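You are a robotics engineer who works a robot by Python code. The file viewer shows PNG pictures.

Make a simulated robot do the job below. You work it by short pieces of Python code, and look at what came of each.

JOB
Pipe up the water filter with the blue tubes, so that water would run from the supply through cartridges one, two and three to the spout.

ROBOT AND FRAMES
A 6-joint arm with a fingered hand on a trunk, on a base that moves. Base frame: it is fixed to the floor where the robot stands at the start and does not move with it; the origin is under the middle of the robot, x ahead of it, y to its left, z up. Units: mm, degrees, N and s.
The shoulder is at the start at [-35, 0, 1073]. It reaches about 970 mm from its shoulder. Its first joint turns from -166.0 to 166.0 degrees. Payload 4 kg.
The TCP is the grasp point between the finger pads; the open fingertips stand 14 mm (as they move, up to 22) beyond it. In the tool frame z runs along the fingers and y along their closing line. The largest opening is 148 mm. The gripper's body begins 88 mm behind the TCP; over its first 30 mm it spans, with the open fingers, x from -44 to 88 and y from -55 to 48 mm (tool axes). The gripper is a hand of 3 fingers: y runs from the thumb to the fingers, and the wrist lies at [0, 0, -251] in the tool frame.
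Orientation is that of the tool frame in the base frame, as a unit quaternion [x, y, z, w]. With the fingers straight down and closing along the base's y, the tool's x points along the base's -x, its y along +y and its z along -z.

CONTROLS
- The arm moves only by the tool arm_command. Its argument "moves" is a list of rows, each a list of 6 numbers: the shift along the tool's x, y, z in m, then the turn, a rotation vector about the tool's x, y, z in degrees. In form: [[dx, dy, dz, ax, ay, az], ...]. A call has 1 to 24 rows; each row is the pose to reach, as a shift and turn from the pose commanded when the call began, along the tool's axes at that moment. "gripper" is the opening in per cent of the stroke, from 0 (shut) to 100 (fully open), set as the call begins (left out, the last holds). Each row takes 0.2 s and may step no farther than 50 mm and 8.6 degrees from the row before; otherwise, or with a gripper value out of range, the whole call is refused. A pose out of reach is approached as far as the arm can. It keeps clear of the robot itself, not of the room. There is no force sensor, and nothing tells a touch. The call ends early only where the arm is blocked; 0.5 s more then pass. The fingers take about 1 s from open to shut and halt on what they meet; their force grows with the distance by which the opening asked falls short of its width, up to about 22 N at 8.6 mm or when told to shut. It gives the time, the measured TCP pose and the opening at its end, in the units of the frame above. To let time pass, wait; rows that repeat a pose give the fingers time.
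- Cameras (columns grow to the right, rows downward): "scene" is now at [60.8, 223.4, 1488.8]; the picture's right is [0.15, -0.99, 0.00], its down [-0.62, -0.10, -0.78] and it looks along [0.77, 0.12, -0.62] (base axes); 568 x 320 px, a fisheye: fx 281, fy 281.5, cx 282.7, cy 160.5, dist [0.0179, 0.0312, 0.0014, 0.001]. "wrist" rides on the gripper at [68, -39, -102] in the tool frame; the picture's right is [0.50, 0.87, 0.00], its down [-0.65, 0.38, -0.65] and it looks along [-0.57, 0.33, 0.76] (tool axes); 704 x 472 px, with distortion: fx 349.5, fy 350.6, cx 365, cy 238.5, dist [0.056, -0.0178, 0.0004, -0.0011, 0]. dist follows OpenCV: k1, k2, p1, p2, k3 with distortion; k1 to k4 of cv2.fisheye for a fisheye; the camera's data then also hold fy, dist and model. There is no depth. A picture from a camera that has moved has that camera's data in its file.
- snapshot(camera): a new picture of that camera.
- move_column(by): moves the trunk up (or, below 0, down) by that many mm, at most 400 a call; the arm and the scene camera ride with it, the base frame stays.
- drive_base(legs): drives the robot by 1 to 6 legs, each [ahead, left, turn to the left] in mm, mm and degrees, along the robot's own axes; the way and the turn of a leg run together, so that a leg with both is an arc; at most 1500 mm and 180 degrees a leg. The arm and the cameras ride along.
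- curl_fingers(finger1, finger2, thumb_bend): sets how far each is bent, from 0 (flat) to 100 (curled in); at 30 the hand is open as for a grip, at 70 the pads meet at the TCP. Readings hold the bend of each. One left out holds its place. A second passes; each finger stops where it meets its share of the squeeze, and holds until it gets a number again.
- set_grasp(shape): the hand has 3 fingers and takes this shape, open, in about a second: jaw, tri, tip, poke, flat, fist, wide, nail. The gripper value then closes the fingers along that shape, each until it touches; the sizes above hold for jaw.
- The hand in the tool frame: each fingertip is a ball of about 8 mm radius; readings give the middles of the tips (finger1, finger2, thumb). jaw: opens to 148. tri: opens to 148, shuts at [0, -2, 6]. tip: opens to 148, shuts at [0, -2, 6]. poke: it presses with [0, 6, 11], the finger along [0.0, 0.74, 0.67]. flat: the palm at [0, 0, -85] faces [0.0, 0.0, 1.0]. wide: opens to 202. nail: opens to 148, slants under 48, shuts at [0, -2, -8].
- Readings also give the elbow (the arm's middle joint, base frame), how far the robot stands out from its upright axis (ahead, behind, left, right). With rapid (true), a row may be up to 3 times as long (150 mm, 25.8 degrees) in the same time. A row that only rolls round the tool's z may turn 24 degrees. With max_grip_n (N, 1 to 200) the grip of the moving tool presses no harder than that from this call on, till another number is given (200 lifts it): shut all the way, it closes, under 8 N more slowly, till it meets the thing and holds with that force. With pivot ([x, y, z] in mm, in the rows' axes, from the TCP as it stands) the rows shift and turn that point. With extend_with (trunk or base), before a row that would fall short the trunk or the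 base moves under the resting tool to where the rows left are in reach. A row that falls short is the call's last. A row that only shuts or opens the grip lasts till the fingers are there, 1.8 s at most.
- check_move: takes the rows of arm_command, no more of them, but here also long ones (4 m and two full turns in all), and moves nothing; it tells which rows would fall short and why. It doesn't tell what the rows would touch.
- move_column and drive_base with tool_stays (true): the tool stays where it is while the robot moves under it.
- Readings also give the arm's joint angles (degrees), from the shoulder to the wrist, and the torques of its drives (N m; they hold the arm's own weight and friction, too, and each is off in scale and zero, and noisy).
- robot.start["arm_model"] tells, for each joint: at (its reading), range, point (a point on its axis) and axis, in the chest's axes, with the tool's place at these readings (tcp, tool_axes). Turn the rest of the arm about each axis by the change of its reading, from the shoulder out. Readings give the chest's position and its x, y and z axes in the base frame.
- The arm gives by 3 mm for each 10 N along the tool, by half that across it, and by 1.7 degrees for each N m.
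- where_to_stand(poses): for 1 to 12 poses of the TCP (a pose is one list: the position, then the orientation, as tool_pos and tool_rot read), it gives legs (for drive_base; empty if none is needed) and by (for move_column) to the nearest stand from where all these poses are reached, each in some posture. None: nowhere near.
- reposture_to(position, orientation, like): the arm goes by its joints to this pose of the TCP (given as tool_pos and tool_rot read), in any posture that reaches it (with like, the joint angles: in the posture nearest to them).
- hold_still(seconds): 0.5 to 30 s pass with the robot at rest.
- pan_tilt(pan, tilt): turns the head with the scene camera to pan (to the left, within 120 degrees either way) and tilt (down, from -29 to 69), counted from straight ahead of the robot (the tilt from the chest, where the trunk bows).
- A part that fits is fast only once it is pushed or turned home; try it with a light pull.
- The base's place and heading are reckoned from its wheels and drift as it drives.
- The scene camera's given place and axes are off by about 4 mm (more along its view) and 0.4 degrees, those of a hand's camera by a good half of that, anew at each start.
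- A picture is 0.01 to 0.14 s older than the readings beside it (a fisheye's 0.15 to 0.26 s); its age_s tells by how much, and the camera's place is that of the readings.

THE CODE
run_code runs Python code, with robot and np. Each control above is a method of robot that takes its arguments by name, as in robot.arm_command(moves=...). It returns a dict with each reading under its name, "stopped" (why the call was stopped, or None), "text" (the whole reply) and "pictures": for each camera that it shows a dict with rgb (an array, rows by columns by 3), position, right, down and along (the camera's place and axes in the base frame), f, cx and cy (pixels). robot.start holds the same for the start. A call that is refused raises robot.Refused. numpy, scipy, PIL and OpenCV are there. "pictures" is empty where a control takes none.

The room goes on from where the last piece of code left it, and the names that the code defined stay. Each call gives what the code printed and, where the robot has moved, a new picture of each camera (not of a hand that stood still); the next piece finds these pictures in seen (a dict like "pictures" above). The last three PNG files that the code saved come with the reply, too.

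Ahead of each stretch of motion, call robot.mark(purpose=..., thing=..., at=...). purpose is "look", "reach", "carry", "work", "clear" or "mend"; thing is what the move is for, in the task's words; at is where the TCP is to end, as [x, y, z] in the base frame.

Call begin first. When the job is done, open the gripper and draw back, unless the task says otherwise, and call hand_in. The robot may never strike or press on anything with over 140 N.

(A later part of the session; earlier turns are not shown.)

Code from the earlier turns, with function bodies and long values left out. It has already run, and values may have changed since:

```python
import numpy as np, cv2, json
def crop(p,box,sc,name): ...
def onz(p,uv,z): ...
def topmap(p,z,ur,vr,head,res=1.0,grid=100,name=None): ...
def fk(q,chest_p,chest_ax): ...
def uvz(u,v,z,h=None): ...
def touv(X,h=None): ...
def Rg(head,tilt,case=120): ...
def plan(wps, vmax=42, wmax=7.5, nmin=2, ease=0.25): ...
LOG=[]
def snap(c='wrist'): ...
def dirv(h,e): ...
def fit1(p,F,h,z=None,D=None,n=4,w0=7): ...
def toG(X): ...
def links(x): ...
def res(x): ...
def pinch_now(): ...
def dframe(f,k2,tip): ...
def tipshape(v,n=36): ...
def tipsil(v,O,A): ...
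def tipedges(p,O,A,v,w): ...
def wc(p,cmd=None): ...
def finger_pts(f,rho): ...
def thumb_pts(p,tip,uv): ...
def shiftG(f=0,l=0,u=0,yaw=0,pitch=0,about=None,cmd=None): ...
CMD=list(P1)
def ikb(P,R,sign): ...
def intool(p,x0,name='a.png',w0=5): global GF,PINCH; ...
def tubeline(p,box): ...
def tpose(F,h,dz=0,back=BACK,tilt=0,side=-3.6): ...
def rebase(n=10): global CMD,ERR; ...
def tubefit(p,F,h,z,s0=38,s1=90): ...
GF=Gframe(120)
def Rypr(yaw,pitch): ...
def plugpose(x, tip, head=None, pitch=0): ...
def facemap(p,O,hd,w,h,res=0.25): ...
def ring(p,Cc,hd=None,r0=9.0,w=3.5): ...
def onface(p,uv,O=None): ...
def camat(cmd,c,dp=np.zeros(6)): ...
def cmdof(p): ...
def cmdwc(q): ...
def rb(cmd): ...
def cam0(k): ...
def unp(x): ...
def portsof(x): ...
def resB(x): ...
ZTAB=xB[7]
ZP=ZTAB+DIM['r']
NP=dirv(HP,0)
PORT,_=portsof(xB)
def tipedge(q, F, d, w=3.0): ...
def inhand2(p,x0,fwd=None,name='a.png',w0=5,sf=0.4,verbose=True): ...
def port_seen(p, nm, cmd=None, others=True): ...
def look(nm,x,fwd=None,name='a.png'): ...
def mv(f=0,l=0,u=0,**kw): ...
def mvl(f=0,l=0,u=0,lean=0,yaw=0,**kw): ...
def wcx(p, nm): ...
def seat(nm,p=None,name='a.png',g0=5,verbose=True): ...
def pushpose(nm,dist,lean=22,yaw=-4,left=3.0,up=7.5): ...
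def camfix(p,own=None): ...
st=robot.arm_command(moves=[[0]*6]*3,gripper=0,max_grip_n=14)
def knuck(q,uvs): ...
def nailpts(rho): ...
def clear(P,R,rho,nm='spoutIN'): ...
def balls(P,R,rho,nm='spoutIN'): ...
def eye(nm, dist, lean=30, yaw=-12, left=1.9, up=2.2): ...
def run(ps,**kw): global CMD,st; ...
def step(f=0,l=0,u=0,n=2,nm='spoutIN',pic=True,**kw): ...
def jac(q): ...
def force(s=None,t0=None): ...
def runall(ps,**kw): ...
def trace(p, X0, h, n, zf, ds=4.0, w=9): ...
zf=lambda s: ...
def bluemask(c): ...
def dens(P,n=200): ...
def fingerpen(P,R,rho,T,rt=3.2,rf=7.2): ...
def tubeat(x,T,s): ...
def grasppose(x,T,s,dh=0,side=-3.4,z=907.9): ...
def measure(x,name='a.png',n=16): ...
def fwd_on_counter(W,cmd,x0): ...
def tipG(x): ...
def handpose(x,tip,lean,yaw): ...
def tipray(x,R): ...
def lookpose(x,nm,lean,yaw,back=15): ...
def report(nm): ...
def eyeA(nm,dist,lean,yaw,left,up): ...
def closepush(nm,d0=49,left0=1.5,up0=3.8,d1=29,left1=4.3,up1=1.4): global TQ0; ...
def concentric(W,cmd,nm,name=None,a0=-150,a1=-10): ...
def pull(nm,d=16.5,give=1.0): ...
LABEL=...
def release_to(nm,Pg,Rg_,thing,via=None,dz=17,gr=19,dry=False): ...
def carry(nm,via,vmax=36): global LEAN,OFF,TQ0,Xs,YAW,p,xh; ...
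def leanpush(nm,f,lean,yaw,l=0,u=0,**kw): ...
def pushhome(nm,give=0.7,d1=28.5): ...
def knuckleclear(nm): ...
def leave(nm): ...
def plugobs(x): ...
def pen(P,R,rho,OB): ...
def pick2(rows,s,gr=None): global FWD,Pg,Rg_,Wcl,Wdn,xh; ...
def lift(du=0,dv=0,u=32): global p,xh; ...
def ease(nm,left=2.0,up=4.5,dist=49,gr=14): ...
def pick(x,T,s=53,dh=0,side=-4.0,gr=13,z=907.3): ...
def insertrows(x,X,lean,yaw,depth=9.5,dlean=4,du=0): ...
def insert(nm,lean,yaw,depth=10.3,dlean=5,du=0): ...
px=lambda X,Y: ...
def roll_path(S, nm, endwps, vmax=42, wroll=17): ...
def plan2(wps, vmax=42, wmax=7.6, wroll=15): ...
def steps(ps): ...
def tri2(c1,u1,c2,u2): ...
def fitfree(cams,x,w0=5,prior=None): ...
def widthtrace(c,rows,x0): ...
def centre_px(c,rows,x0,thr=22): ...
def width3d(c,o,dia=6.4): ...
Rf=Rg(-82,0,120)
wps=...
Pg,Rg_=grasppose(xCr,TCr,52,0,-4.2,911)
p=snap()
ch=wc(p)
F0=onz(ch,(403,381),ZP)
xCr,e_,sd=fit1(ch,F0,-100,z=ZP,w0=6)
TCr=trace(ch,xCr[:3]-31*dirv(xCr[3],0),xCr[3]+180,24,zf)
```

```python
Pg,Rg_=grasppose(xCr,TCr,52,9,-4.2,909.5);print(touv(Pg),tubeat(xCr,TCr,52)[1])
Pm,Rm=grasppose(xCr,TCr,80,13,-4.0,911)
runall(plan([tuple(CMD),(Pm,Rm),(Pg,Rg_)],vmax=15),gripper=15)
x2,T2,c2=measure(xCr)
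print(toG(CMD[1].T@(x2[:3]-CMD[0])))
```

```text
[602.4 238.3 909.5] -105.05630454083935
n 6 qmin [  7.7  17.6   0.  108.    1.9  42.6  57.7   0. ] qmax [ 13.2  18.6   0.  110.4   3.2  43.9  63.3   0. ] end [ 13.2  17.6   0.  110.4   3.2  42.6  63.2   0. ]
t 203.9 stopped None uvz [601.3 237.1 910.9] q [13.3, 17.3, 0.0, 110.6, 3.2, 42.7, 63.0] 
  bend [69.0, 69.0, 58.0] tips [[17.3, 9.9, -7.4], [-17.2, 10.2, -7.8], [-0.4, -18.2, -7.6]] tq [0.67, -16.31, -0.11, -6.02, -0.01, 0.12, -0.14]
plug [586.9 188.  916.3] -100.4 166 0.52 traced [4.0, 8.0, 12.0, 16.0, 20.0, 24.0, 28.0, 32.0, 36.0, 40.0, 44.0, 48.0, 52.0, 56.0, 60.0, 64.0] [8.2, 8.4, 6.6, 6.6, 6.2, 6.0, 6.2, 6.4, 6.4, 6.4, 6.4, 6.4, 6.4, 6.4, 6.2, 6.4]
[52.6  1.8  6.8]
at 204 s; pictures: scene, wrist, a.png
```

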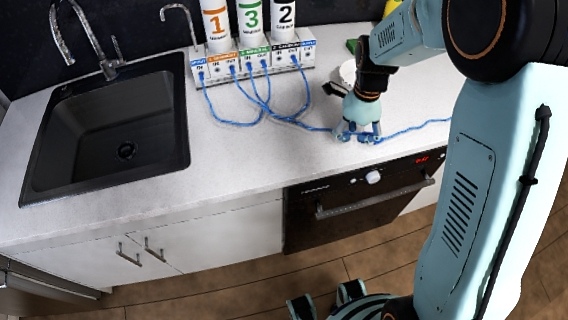

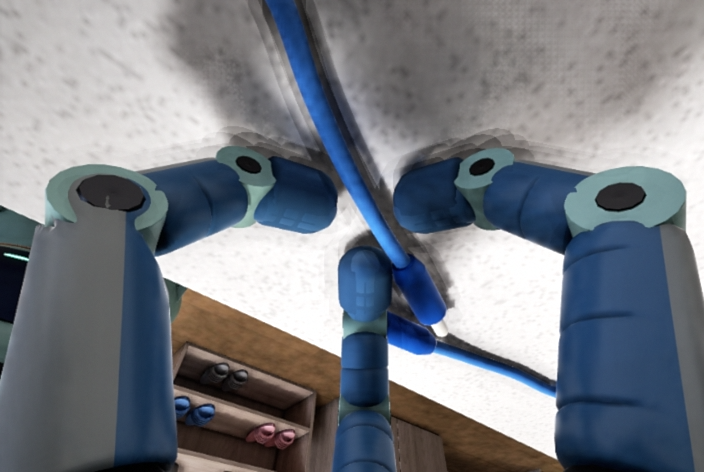

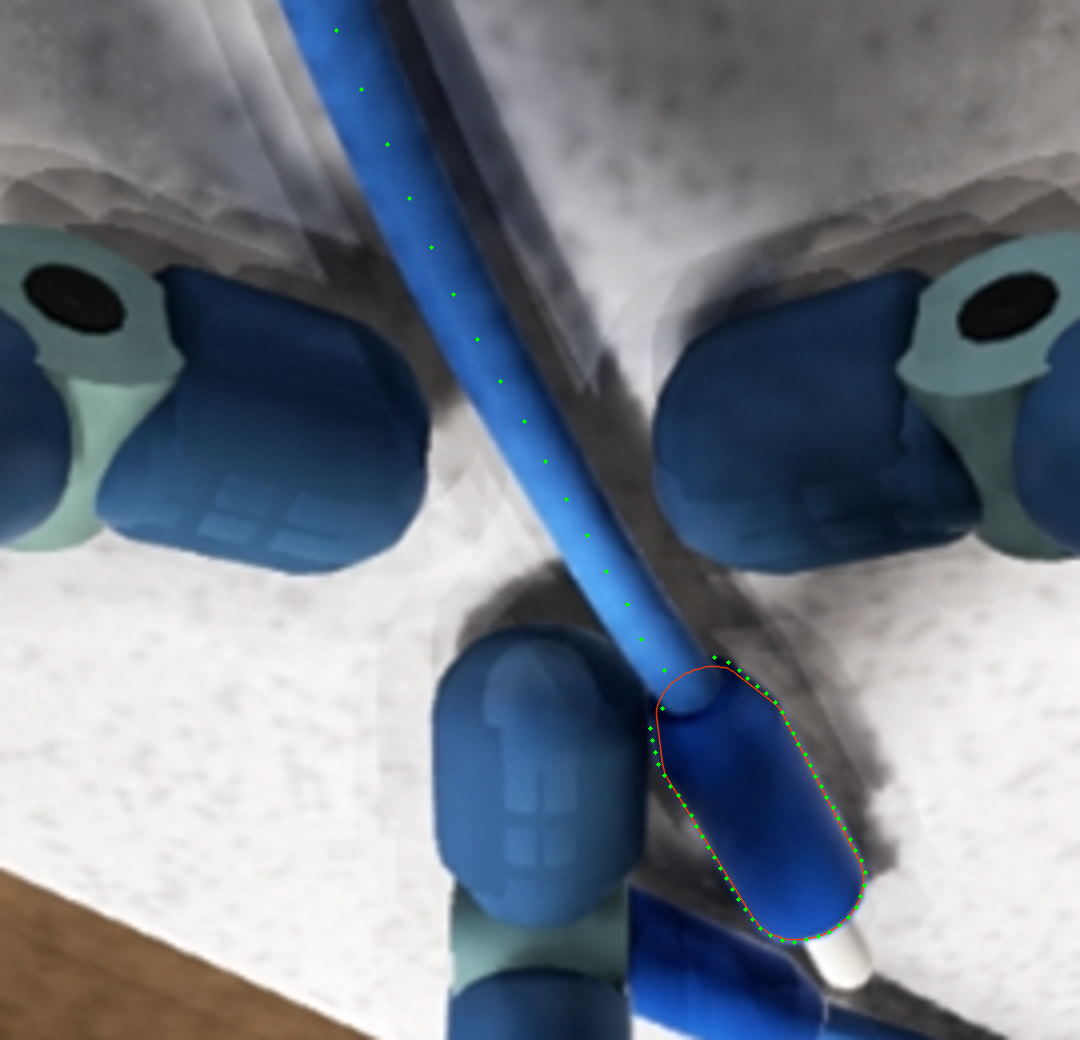

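```python
P,R=CMD;d=R@GF[:,0];Pg=P-1.0*d;Pg[2]=907.9
pick2([(Pg,R)],52)
nm='2IN'
robot.mark(purpose='carry',thing='free end of the third blue tube to cartridge 2 IN',at=list(map(float,PORT[nm]-60*NP)))
lift(8,14)
```

```text
t 205.9 stopped None uvz [601.7 238.9 910.7] q [13.1, 17.4, 0.0, 110.6, 3.1, 42.6, 63.2] 
  bend [72.0, 72.0, 62.0] tips [[10.6, 5.7, -6.5], [-10.8, 5.6, -7.1], [-0.1, -11.1, -7.3]] tq [0.52, -13.34, -0.14, -4.67, 0.03, 0.07, -0.13]
tq2 at bottom -13.86 G tips [[-0.4, 12.0, 6.5], [10.2, -6.6, 7.1], [-9.6, -5.6, 7.3]]
on counter [51.4  4.6  8.4] yaw -0.8 168 0.46
t 207.2 stopped None uvz [610.7 252.2 940.5] q [11.3, 15.0, 0.0, 108.1, 2.4, 47.4, 65.7] 
  bend [72.0, 73.0, 62.0] tips [[10.8, 7.1, -6.8], [-9.6, 4.2, -8.2], [-0.2, -10.4, -8.2]] tq [0.34, -15.7, -0.11, -6.35, 0.08, 0.01, -0.12]
[[0.7, 12.9, 6.8], [8.4, -6.2, 8.2], [-8.9, -5.4, 8.2]]
free
inhand [52.17, 5.81, 7.81, 2.01, 2.05] n 120 10 rms 0.22 tip [66.2  6.3  8.3]
inhand [52.1, 5.82, 7.85, 1.98, 1.95] n 120 10 rms 0.22 tip [66.2  6.3  8.3]
at 207 s; pictures: scene, wrist, b.png, a.png
```

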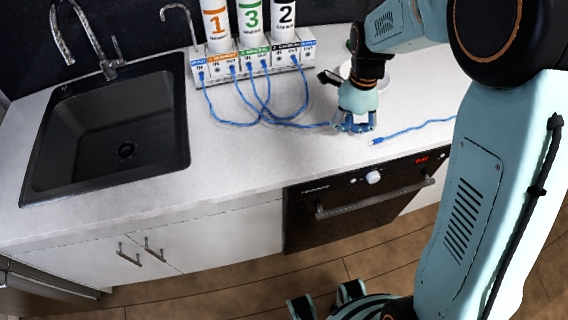

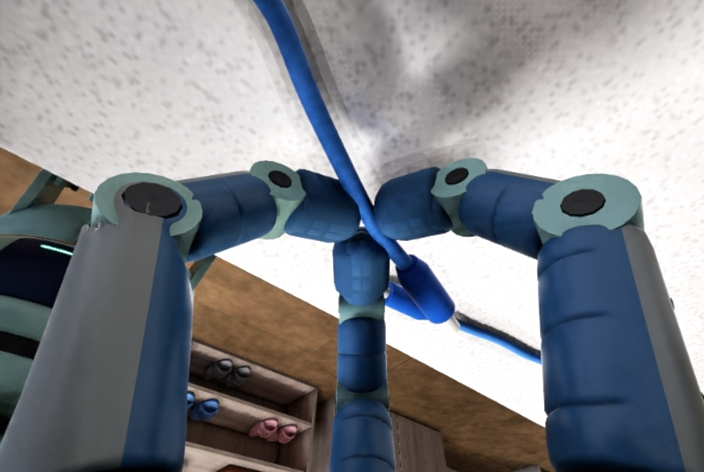

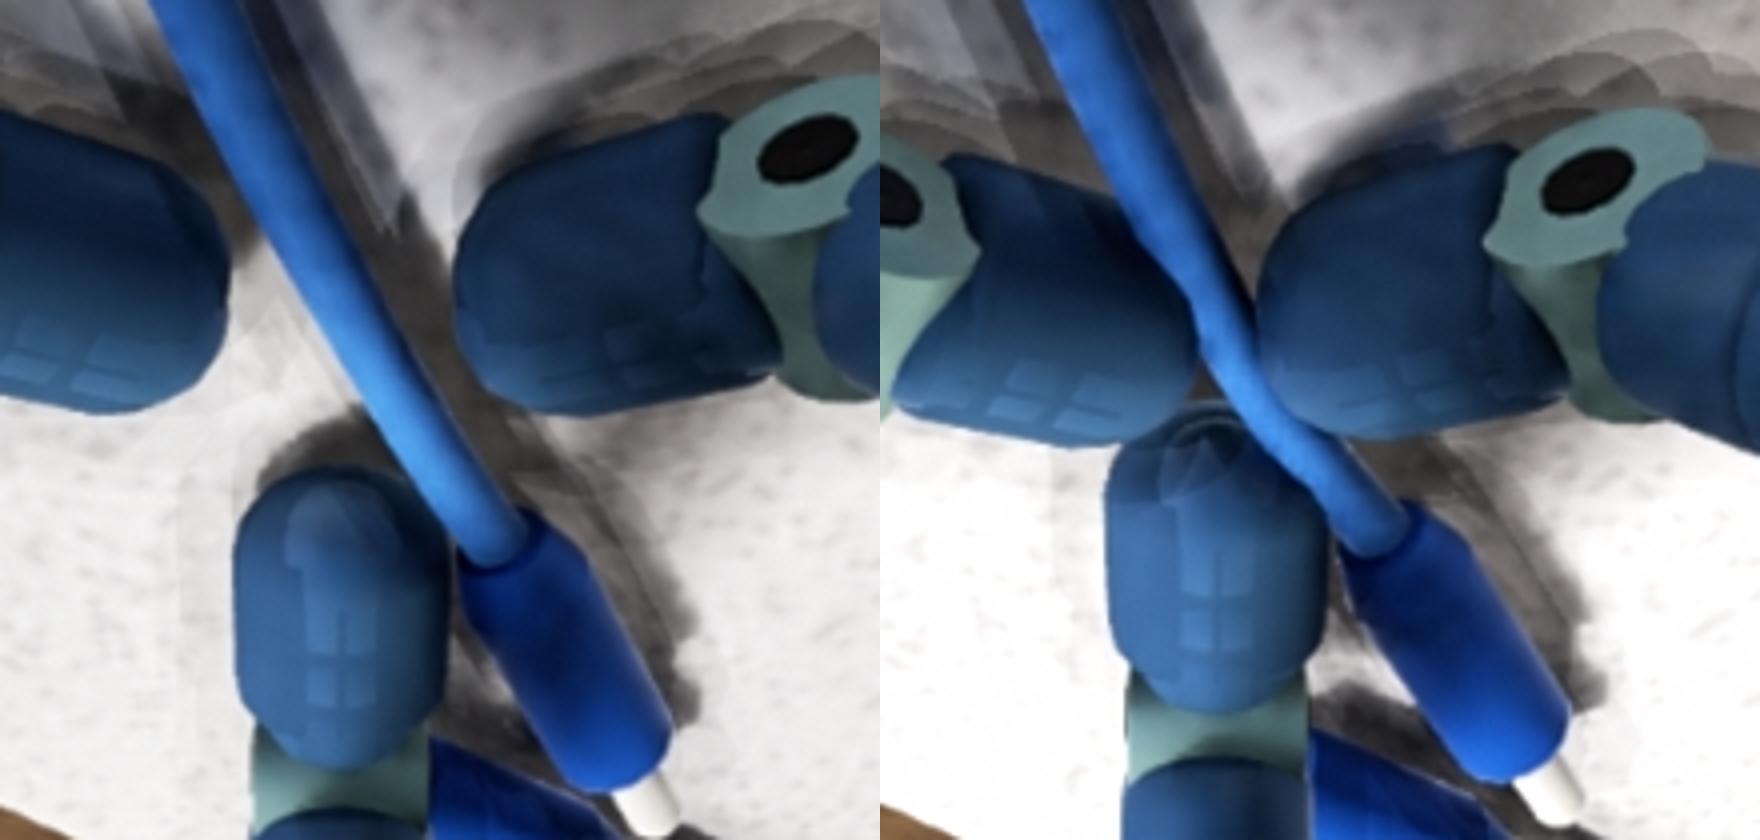

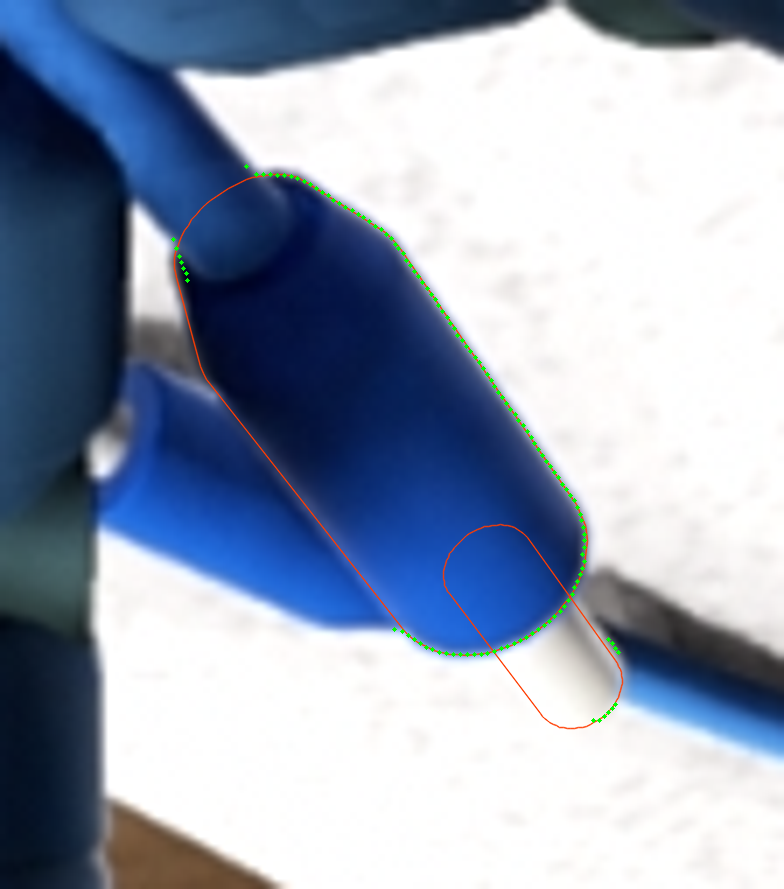

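```python
Wlift=p;Clift=list(CMD)
via_dh=-8
carry(nm,[(uvz(655,315,974),Rg(-55,0,120)),(uvz(705,342,978),Rg(-20,0,120))])
```

```text
[[613.0, 258.0, 943.0], [618.0, 268.0, 949.0], [625.0, 280.0, 957.0], [633.0, 291.0, 964.0], [641.0, 301.0, 969.0], [649.0, 310.0, 973.0], [658.0, 317.0, 974.0], [667.0, 324.0, 976.0], [676.0, 330.0, 977.0], [686.0, 335.0, 978.0], [698.0, 340.0, 978.0], [711.0, 344.0, 978.0], [726.0, 348.0, 974.0], [745.0, 350.0, 969.0], [770.0, 351.0, 964.0], [796.0, 351.0, 960.0], [808.0, 351.0, 959.0]] 25.3
n 17 qmin [ -1.4  14.8   0.   60.6  -0.7  47.9 -26.7   0. ] qmax [ 10.6  39.3   0.  107.6   2.4  67.4  64.    0. ] end [ -1.2  39.3   0.   60.6  -0.4  67.4 -26.7   0. ]
t 211.2 stopped None uvz [809.3 349.7 959.2] q [-1.2, 39.3, 0.0, 60.6, -0.6, 67.4, -26.7] 
  bend [72.0, 73.0, 62.0] tips [[10.3, 6.8, -7.3], [-9.6, 4.2, -8.2], [-0.2, -10.4, -8.2]] tq [-0.09, -23.43, -0.07, -7.08, 0.03, -0.06, -0.07]
inhand [51.79, 6.12, 7.92, 3.6, 2.51] n 148 32 rms 0.16 tip [65.8  7.   8.5]
inhand [52.1, 6.04, 7.7, 3.51, 2.53] n 157 33 rms 0.16 tip [66.2  6.9  8.3]
2IN on plane [888.6 353.4 965.4] r 9.048 76 0.02 by size [887.1 353.8 966.3]
tip-port (fwd,left,up) [-15.    1.4   5.4] [-13.5   1.1   4.5] dir yaw,pitch [1.5 5.5]
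off [0.4 1.1 0.8] port seen [ 0.  -0.8 -1.4]
at 211 s; pictures: scene, wrist, a.png
```

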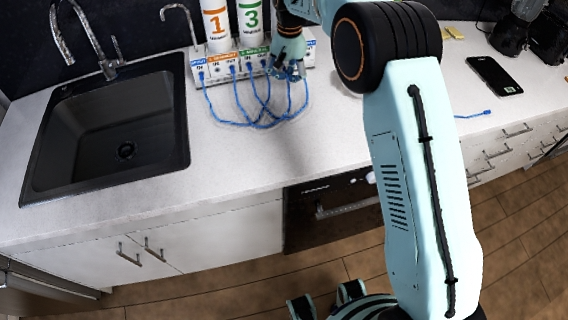

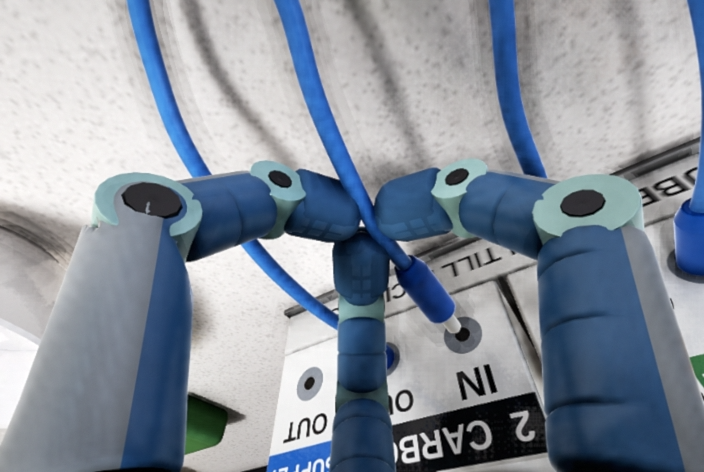

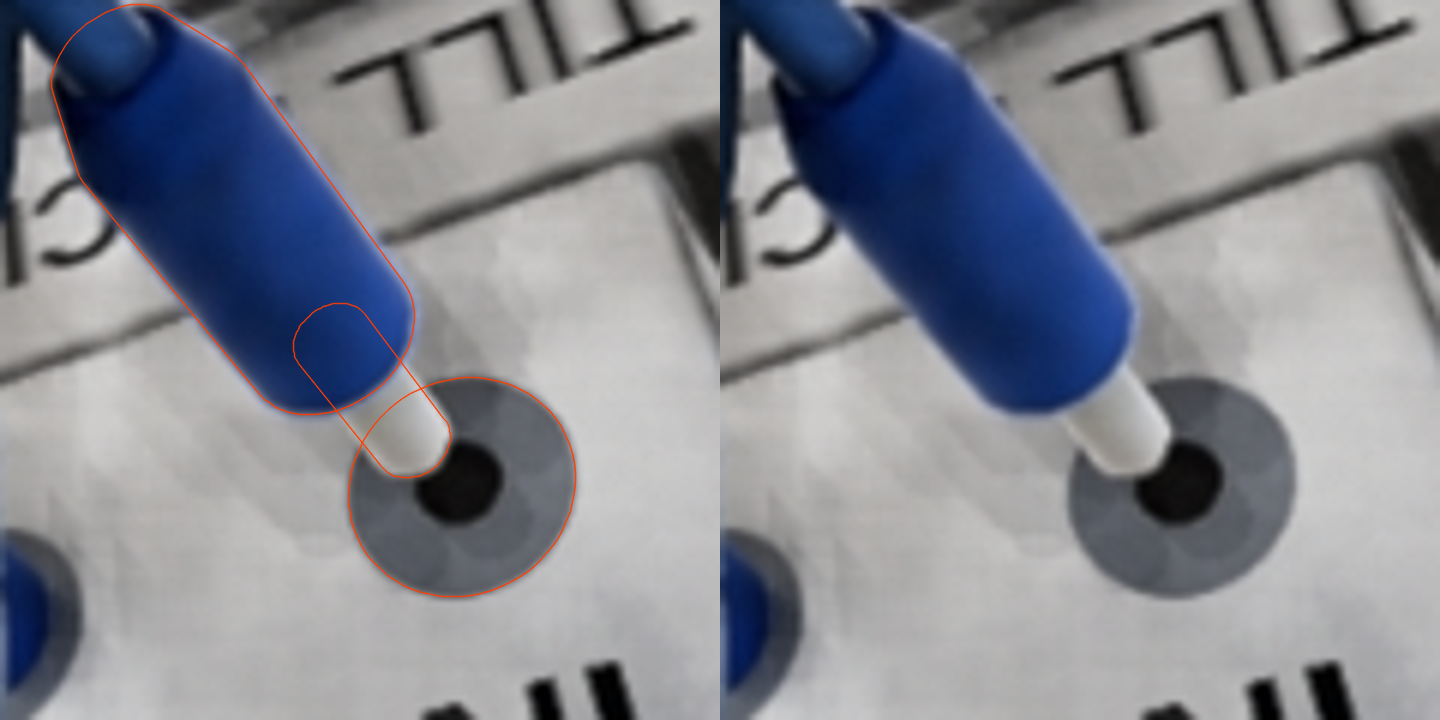

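```python
xs=insert(nm,2,-3.5,12,13,1.0)
```

```text
[23.4, 20.6, 16.8, 14.0, 12.7, 10.7, 8.6, 6.7, 6.6, 7.1, 7.4]
t 214.0 stop None cmd [-52.6  -3.8 -10.8] meas [-54.8  -5.5 -10.6] balls [[-53.8, 7.6, -3.2], [-47.8, -10.7, -0.8], [-64.0, -8.6, -6.3]] tq [-0.93, -22.97, -0.22, -9.61, -0.12, -1.44, -0.05] F [ 5.9  0.2 -0.2]
2IN gap,yaw,pitch [6.77, -0.11, 1.04] n 128 rms 0.25 rings [('2IN', 60, np.float64(8.83)), ('supOUT', 90, np.float64(8.75))] cam off [-2.9  1.5  1. ] front in hand [49.3  5.3 -3.3] tq6 -1.44
at 214 s; pictures: scene, wrist, a.png
```

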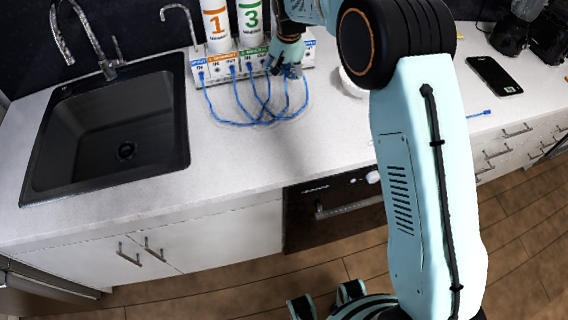

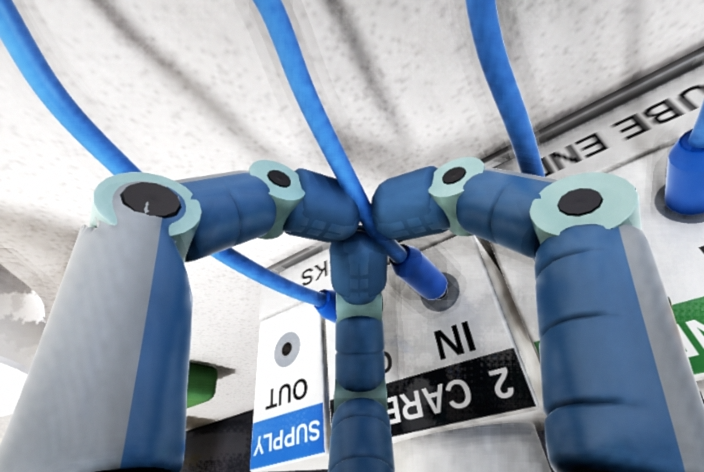

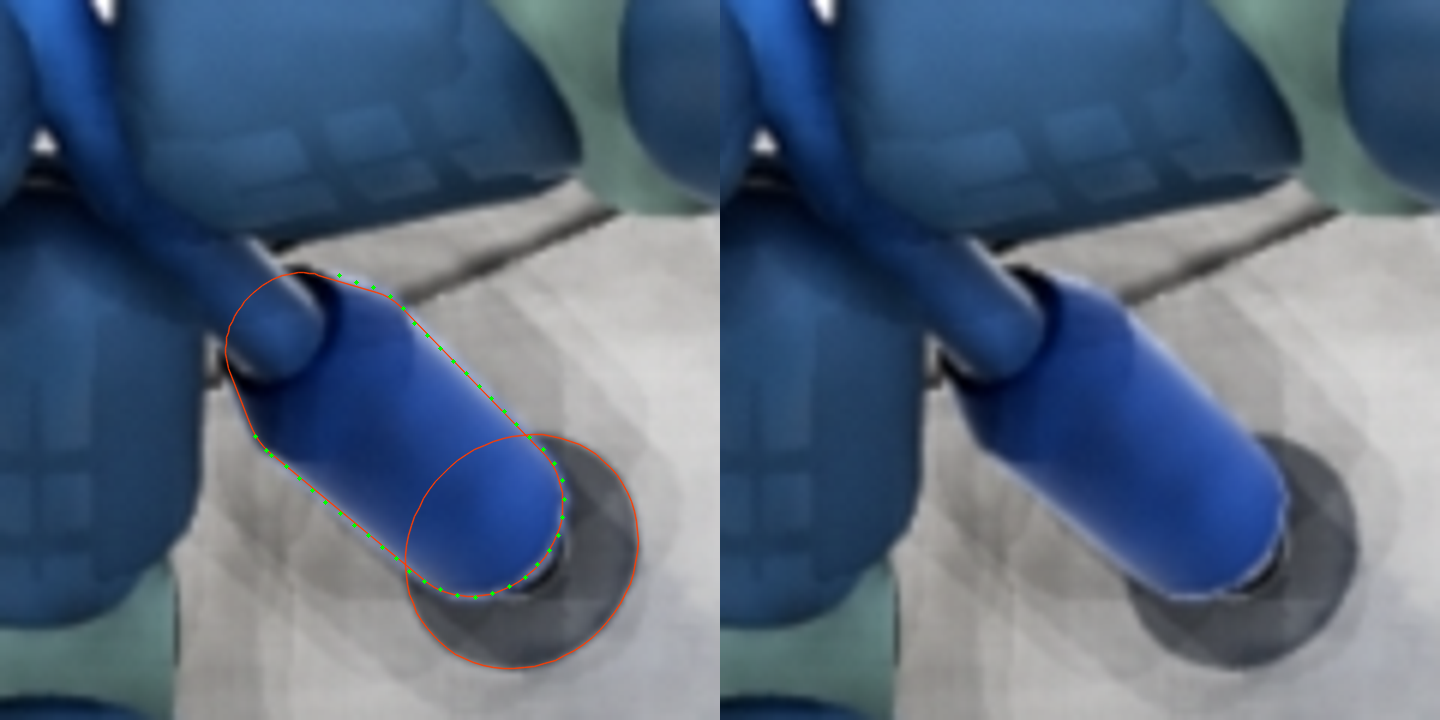

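```python
robot.mark(purpose='work',thing='press the tube end home in '+LABEL[nm],at=list(map(float,CMD[0]+14*NP)))
xs=leanpush(nm,14,25,-6,-0.3,0.3,max_grip_n=6)
TQ0=np.array([-0.5,-21.2,0,-7.0,-.1,-.4,-.08]);print(force())
Wp_=snap();g,im=concentric(Wp_,CMD,nm,True);crop(Wp_,(260,100,500,340),4,'b.png');print(knuckleclear(nm))
```

```text
[7.1, 6.3, 5.3, 4.3, 3.6, 3.3]
t 215.4 stop None cmd [-37.4  -4.3 -10.1] meas [-42.   -4.4 -11.1] balls [[-42.1, 7.7, -4.3], [-36.6, -11.2, 0.6], [-49.7, -8.6, -7.6]] tq [-0.09, -23.89, -0.1, -12.06, -0.29, -2.71, -0.06] F [12.  -0.4  0. ]
2IN gap,yaw,pitch [-0.36, -3.08, -2.96] n 107 rms 0.56 rings [('supOUT', 90, np.float64(8.63))] cam off [-4.7  2.3  0.7] front in hand [42.1  6.4 -9.3] tq6 -2.71
[ 8.9 -0.3  3.3]
2IN ring [-0.8  1. ] 8.72 64 sleeve off [0.1, 0.08] 37 view [-0.32, -0.38] gap -0.26
8.9
at 215 s; pictures: scene, wrist, a.png, b.png
```

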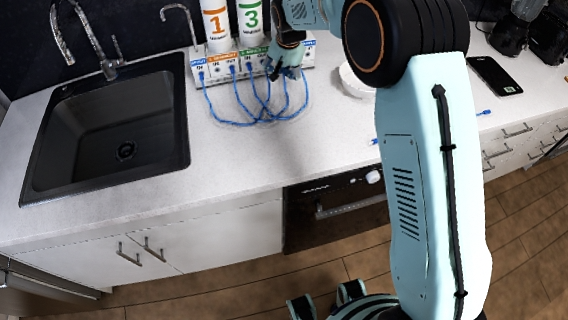

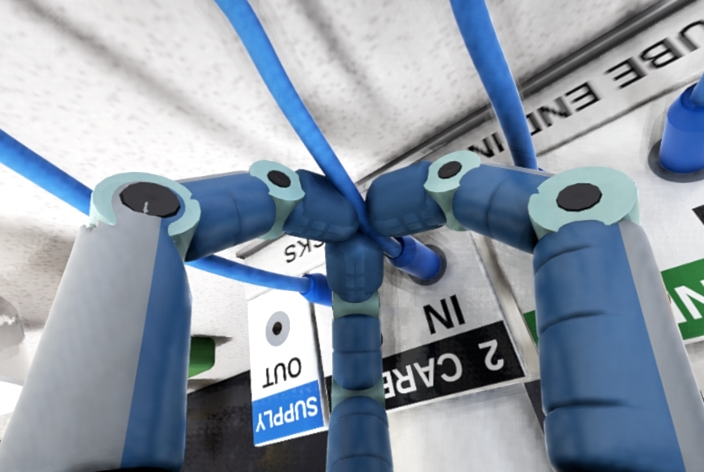

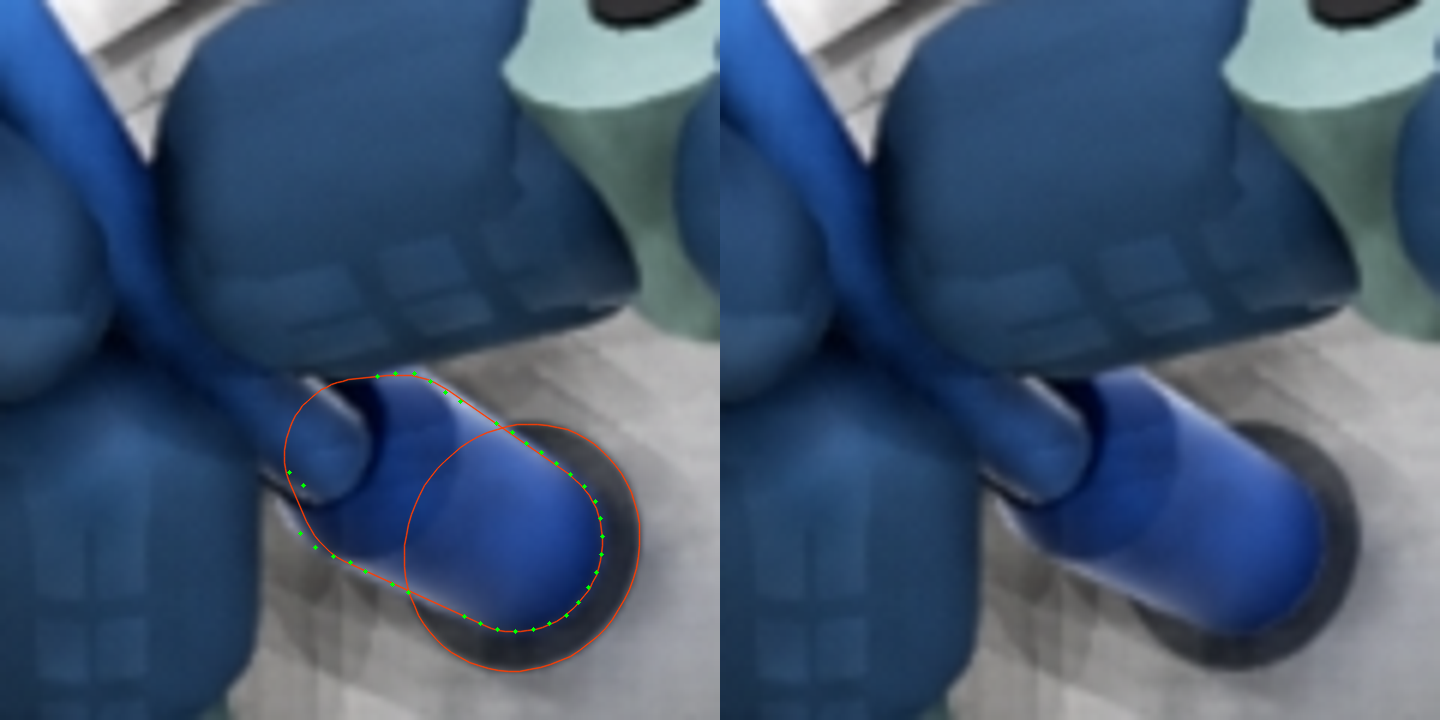

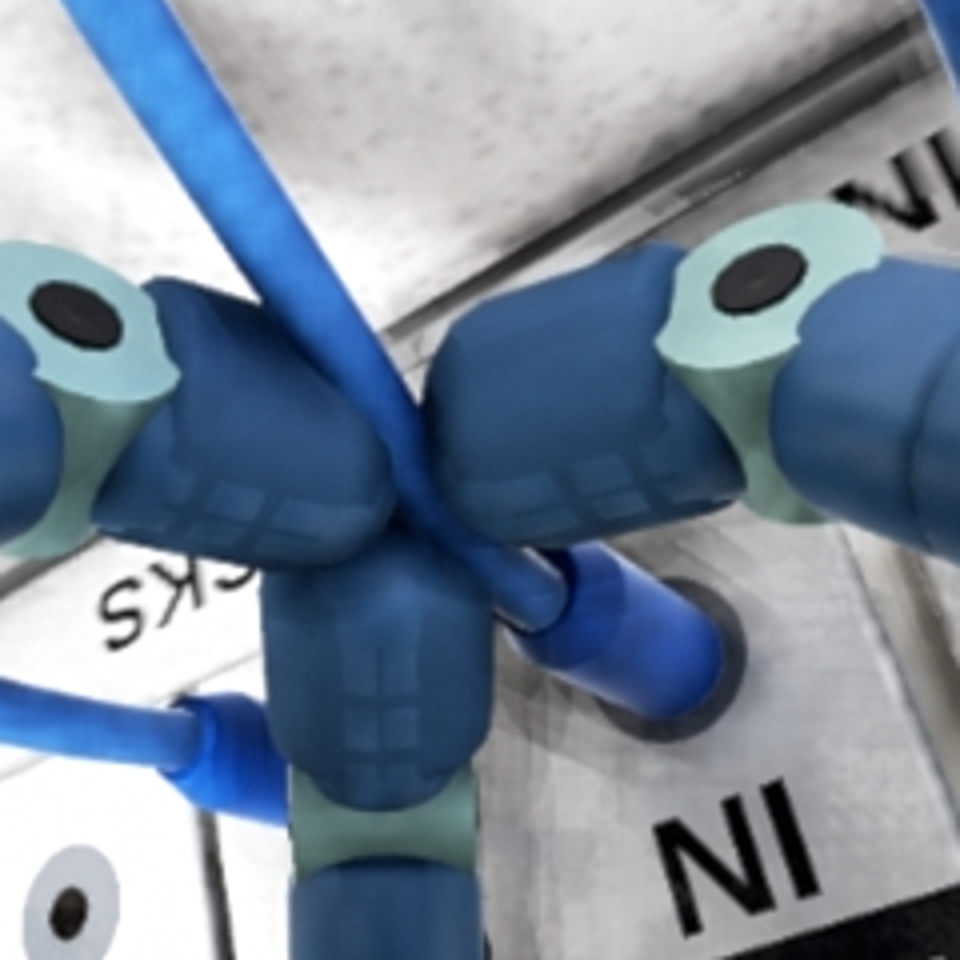

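```python
W,g=pull(nm,16,0.3)
cl_=wc(Wlift,Clift);im=topmap(cl_,ZP,(530,640),(60,230),13,0.2,20,'b.png');
F0=onz(cl_,(391,293),ZP);print(touv(F0))
xB3,e_,sd=fit1(cl_,F0,118,z=ZP,w0=5);print('B_l',touv(xB3[:3]),xB3[3],len(e_),sd)
TB=trace(cl_,xB3[:3]-55*dirv(xB3[3],0),xB3[3]+180,20,lambda s:zf(s+24));TB[:,3]+=24;print(np.c_[touv(TB[:,:3]),TB[:,3:]].round(1))
```

```text
t 216.4 stop None cmd [-53.4  -4.  -10.1] meas [-50.3  -5.2  -9.6] balls [[-55.5, 9.0, -3.2], [-52.2, -8.8, 0.6], [-64.1, -6.4, -5.4]] tq [-0.71, -19.48, -0.11, -4.89, 0.0, 1.11, -0.08] F [-6.3  0.1 -0.4]
2IN ring [-1.6 -1.4] 9.13 64 sleeve off [0.01, -0.63] 37 view [-0.29, -0.34] gap 1.06
[568.2 197.4 916.3]
B_l [567.2 195.3 916.3] 111.27678092366959 82 0.9906061019742599
[[574.  136.7 914.   28.    7.6]
 [574.8 132.8 913.8  32.    7.8]
 [575.4 128.8 913.6  36.    8.2]
 [576.1 124.9 913.4  40.    7.6]
 [577.  121.  913.3  44.    7.4]
 [577.8 117.  913.3  48.    7.4]
 [578.3 113.1 913.3  52.    7.4]
 [578.8 109.1 913.3  56.    7.2]
 [579.1 105.1 913.3  60.    7.4]
 [579.3 101.1 913.3  64.    7.2]
 [579.6  97.1 913.3  68.    7.2]
 [579.8  93.1 913.3  72.    7.6]
 [580.3  89.1 913.3  76.    8. ]
 [581.1  85.2 913.3  80.    8.4]
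 [581.9  81.2 913.3  84.    8.4]
 [581.7  77.2 913.3  88.    6. ]]
at 216 s; pictures: scene, wrist, a.png, b.png
```

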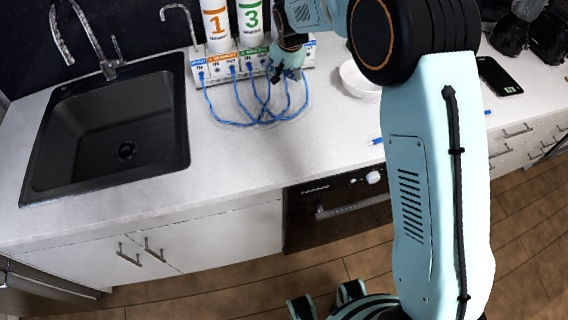

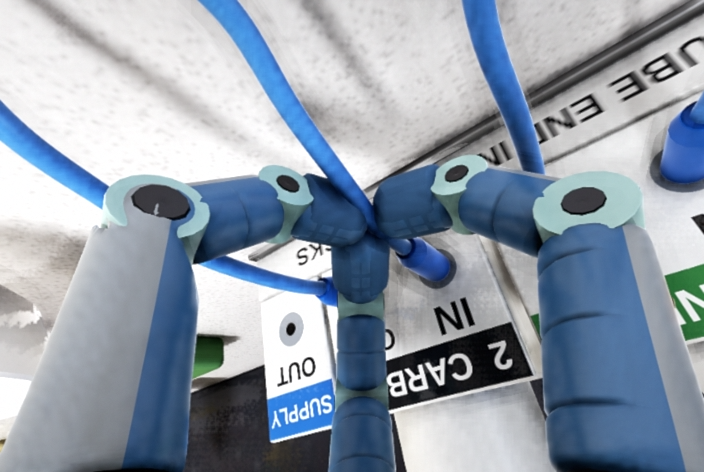

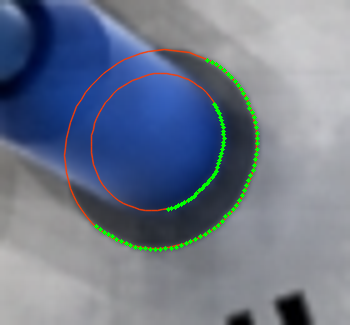

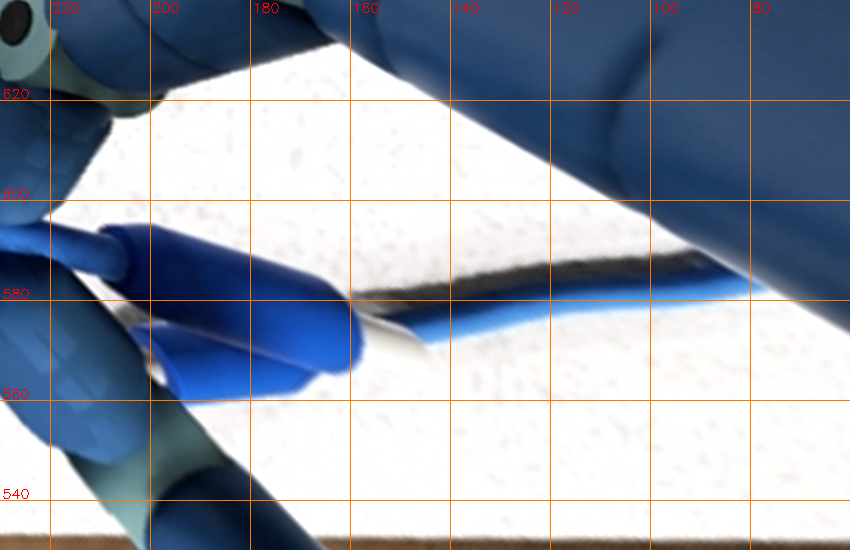

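```python
def leave(nm): return [eyeA(nm,69,16,-2,7,-3),eyeA(nm,98,5,2,12,-35)]
Pg,Rg_=tpose(uvz(567,196,ZP),110,-8.4,back=52,side=-4.2)
release_to(nm,Pg,Rg_,'left end of the fourth blue tube',via=[(uvz(700,255,988),Rg(55,0,120))])
xB3[3]=110;x2,T2,c2=measure(xB3)
```

```text
[[835.0, 350.0, 957.0], [833.0, 349.0, 957.0], [825.0, 347.0, 960.0], [808.0, 345.0, 976.0], [789.0, 341.0, 993.0], [772.0, 333.0, 993.0], [755.0, 318.0, 992.0], [740.0, 301.0, 991.0], [724.0, 281.0, 990.0], [708.0, 263.0, 989.0], [692.0, 247.0, 987.0], [674.0, 231.0, 985.0], [656.0, 215.0, 981.0], [638.0, 200.0, 976.0], [621.0, 184.0, 970.0], [605.0, 170.0, 962.0], [591.0, 157.0, 952.0], [582.0, 149.0, 934.0], [578.0, 145.0, 925.0]]
n 19 qmin [  -2.4   15.6    0.    67.9   -7.1   32.9 -157.1    0. ] qmax [ 25.7  32.4   0.  108.6   5.9  65.1 -16.6   0. ] end [  25.7   17.4    0.   108.6    5.9   45.3 -157.1    0. ]
t 221.2 stopped None uvz [577.2 144.6 928. ] q [25.7, 17.4, 0.0, 108.1, 5.8, 46.0, -157.1] 
  bend [67.0, 67.0, 55.0] tips [[18.9, 10.5, -8.3], [-19.0, 11.1, -7.6], [-0.4, -21.7, -8.6]] tq [1.02, -16.03, -0.06, -5.86, -0.07, -0.05, -0.07]
plug [565.6 196.3 916.3] 109.3 161 0.38 traced [4.0, 8.0, 12.0, 16.0, 20.0, 24.0, 28.0, 32.0, 36.0, 40.0, 44.0, 48.0, 52.0, 56.0, 60.0, 64.0] [6.0, 6.4, 6.2, 6.0, 5.8, 5.8, 5.8, 6.0, 6.0, 6.2, 6.2, 6.2, 6.2, 6.2, 6.2, 6.2]
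at 221 s; pictures: scene, wrist, a.png
```

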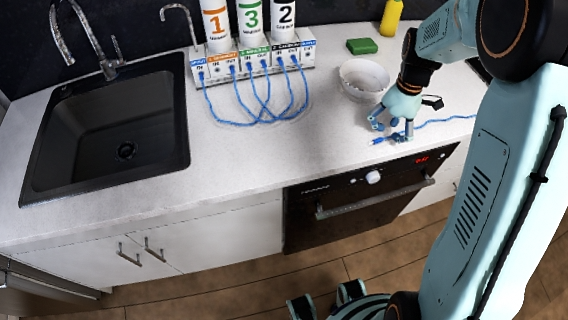

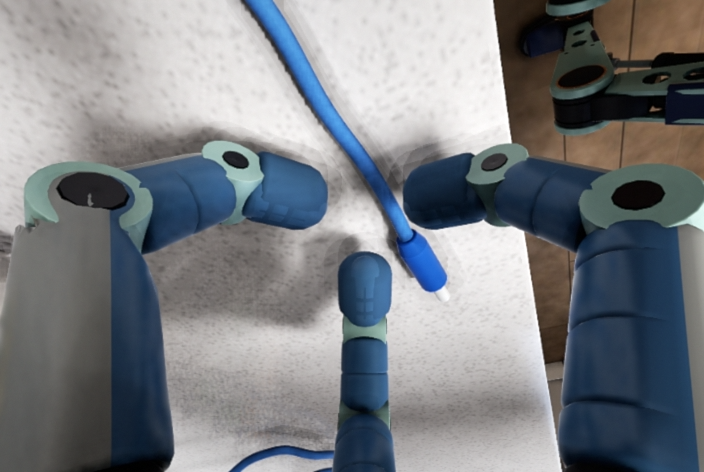

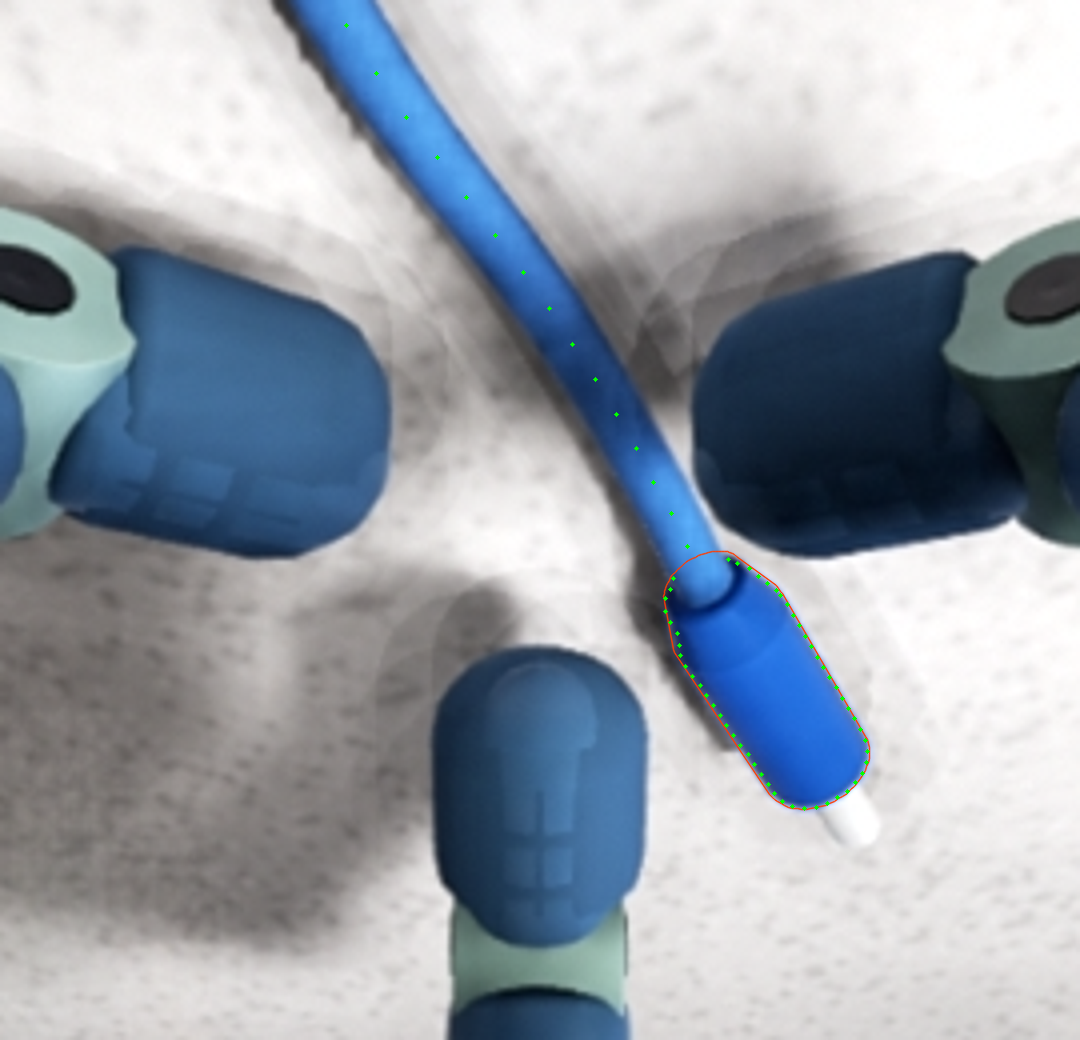

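```python
xf,e_,sd=fit1(c2,x2[:3],x2[3],z=None,w0=4);print(touv(xf[:3]),xf[3],sd,'meas z',st['tool_pos'][2],'cmd',CMD[0][2], 'fk',fk(np.array(st['joint angles']),np.array(st['chest position']),st['chest axes'])[0][2])
print([(round(l['clock']),round(l['tool_pos'][2],1)) for l in LOG if 920<l['tool_pos'][2]<932])
```

```text
[566.  199.8 913.1] 109.57963639633533 0.32018881768121726 meas z 928.0 cmd 924.8881015440137 fk 928.3850368919466
[(23, 929.1), (24, 930.0), (34, 930.3), (38, 929.0), (100, 926.6), (122, 925.6), (147, 926.1), (167, 924.5), (221, 928.0)]
at 221 s; pictures: none, as the robot has not moved
```

```python
dzc=2.2
c3=dict(c2,position=c2['position']+[0,0,dzc]);x2,e_,sd=fit1(c3,x2[:3],x2[3],z=ZP,w0=5);T2=trace(c3,x2[:3]-31*dirv(x2[3],0),x2[3]+180,14,zf)
pick(x2,T2,52,dh=0,side=-4.0,z=907.9-dzc+.2)
```

```text
t 223.8 stopped None uvz [574.3 147.4 909.9] q [25.4, 18.6, 0.0, 109.5, 5.9, 43.3, -156.4] 
  bend [73.0, 73.0, 63.0] tips [[9.9, 6.0, -7.3], [-9.4, 5.6, -8.1], [-0.1, -9.4, -8.6]] tq [0.32, -12.9, -0.11, -4.74, 0.06, -0.45, -0.08]
tq2 at bottom -14.94 G tips [[0.2, 11.6, 7.3], [9.5, -5.3, 8.1], [-8.1, -4.8, 8.6]]
on counter [54.9 -0.8 10.4] yaw 1.8 2 0.0
at 224 s; pictures: scene, wrist, b.png
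```

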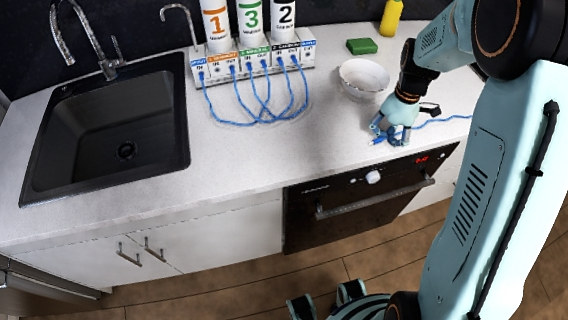

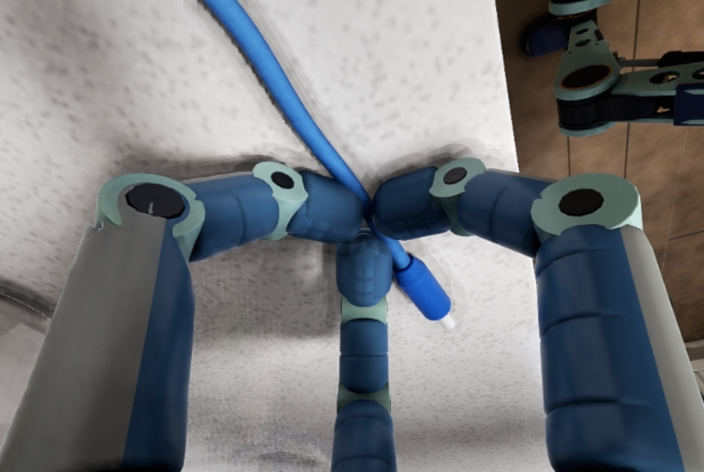

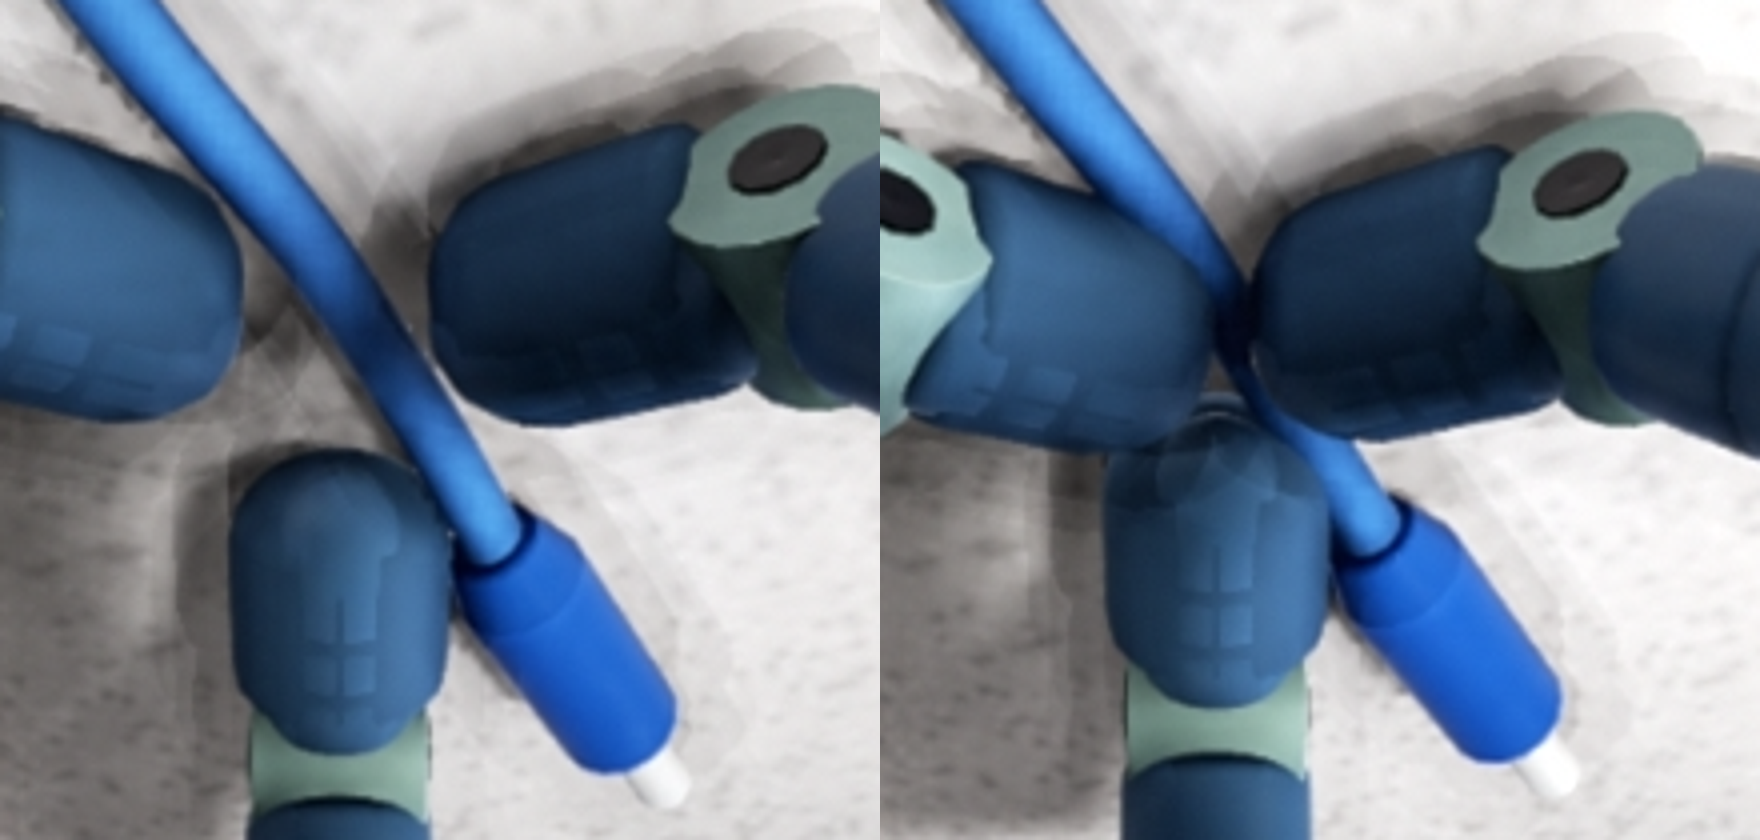

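```python
nm='1IN';FWD=52.;xh=np.array([52,4,5,0,0.])
robot.mark(purpose='carry',thing='left end of the fourth blue tube to cartridge 1 IN',at=list(map(float,PORT[nm]-60*NP)))
wps=[(CMD[0]+uvz(2,3,17),CMD[1]),(uvz(605,185,938),Rg(106,0,120)),(uvz(668,290,958),Rg(102,0,120)),(uvz(700,420,972),Rg(97,0,120))]
runall(plan([tuple(CMD)]+wps,vmax=30));print(toG(st['fingertips']).round(1).tolist())
p=snap();xh=inhand2(p,xh,w0=8)
topmap(snap('scene'),ZTAB+3,(500,920),(-330,680),13,0.7,50,'b.png');
```

```text
n 13 qmin [  -8.9   17.     0.    87.1   -1.7   43.7 -156.3    0. ] qmax [  25.4   23.9    0.   109.7    6.    59.5 -104.9    0. ] end [  -8.9   23.9    0.    87.1   -1.7   59.5 -104.9    0. ]
t 227.2 stopped None uvz [700.2 418.1 972.2] q [-8.8, 24.1, 0.0, 86.5, -1.9, 60.0, -104.6] 
  bend [72.0, 73.0, 63.0] tips [[10.8, 5.0, -7.3], [-8.9, 4.7, -7.3], [-0.3, -9.7, -8.0]] tq [-0.8, -19.58, -0.13, -6.73, -0.06, 0.12, -0.09]
[[-1.1, 11.9, 7.3], [8.5, -5.4, 7.3], [-8.3, -5.1, 8.0]]
inhand [50.75, 5.53, 9.34, 1.87, 9.11] n 140 24 rms 0.25 tip [64.7  6.  11.6]
at 227 s; pictures: scene, wrist, a.png, b.png
```

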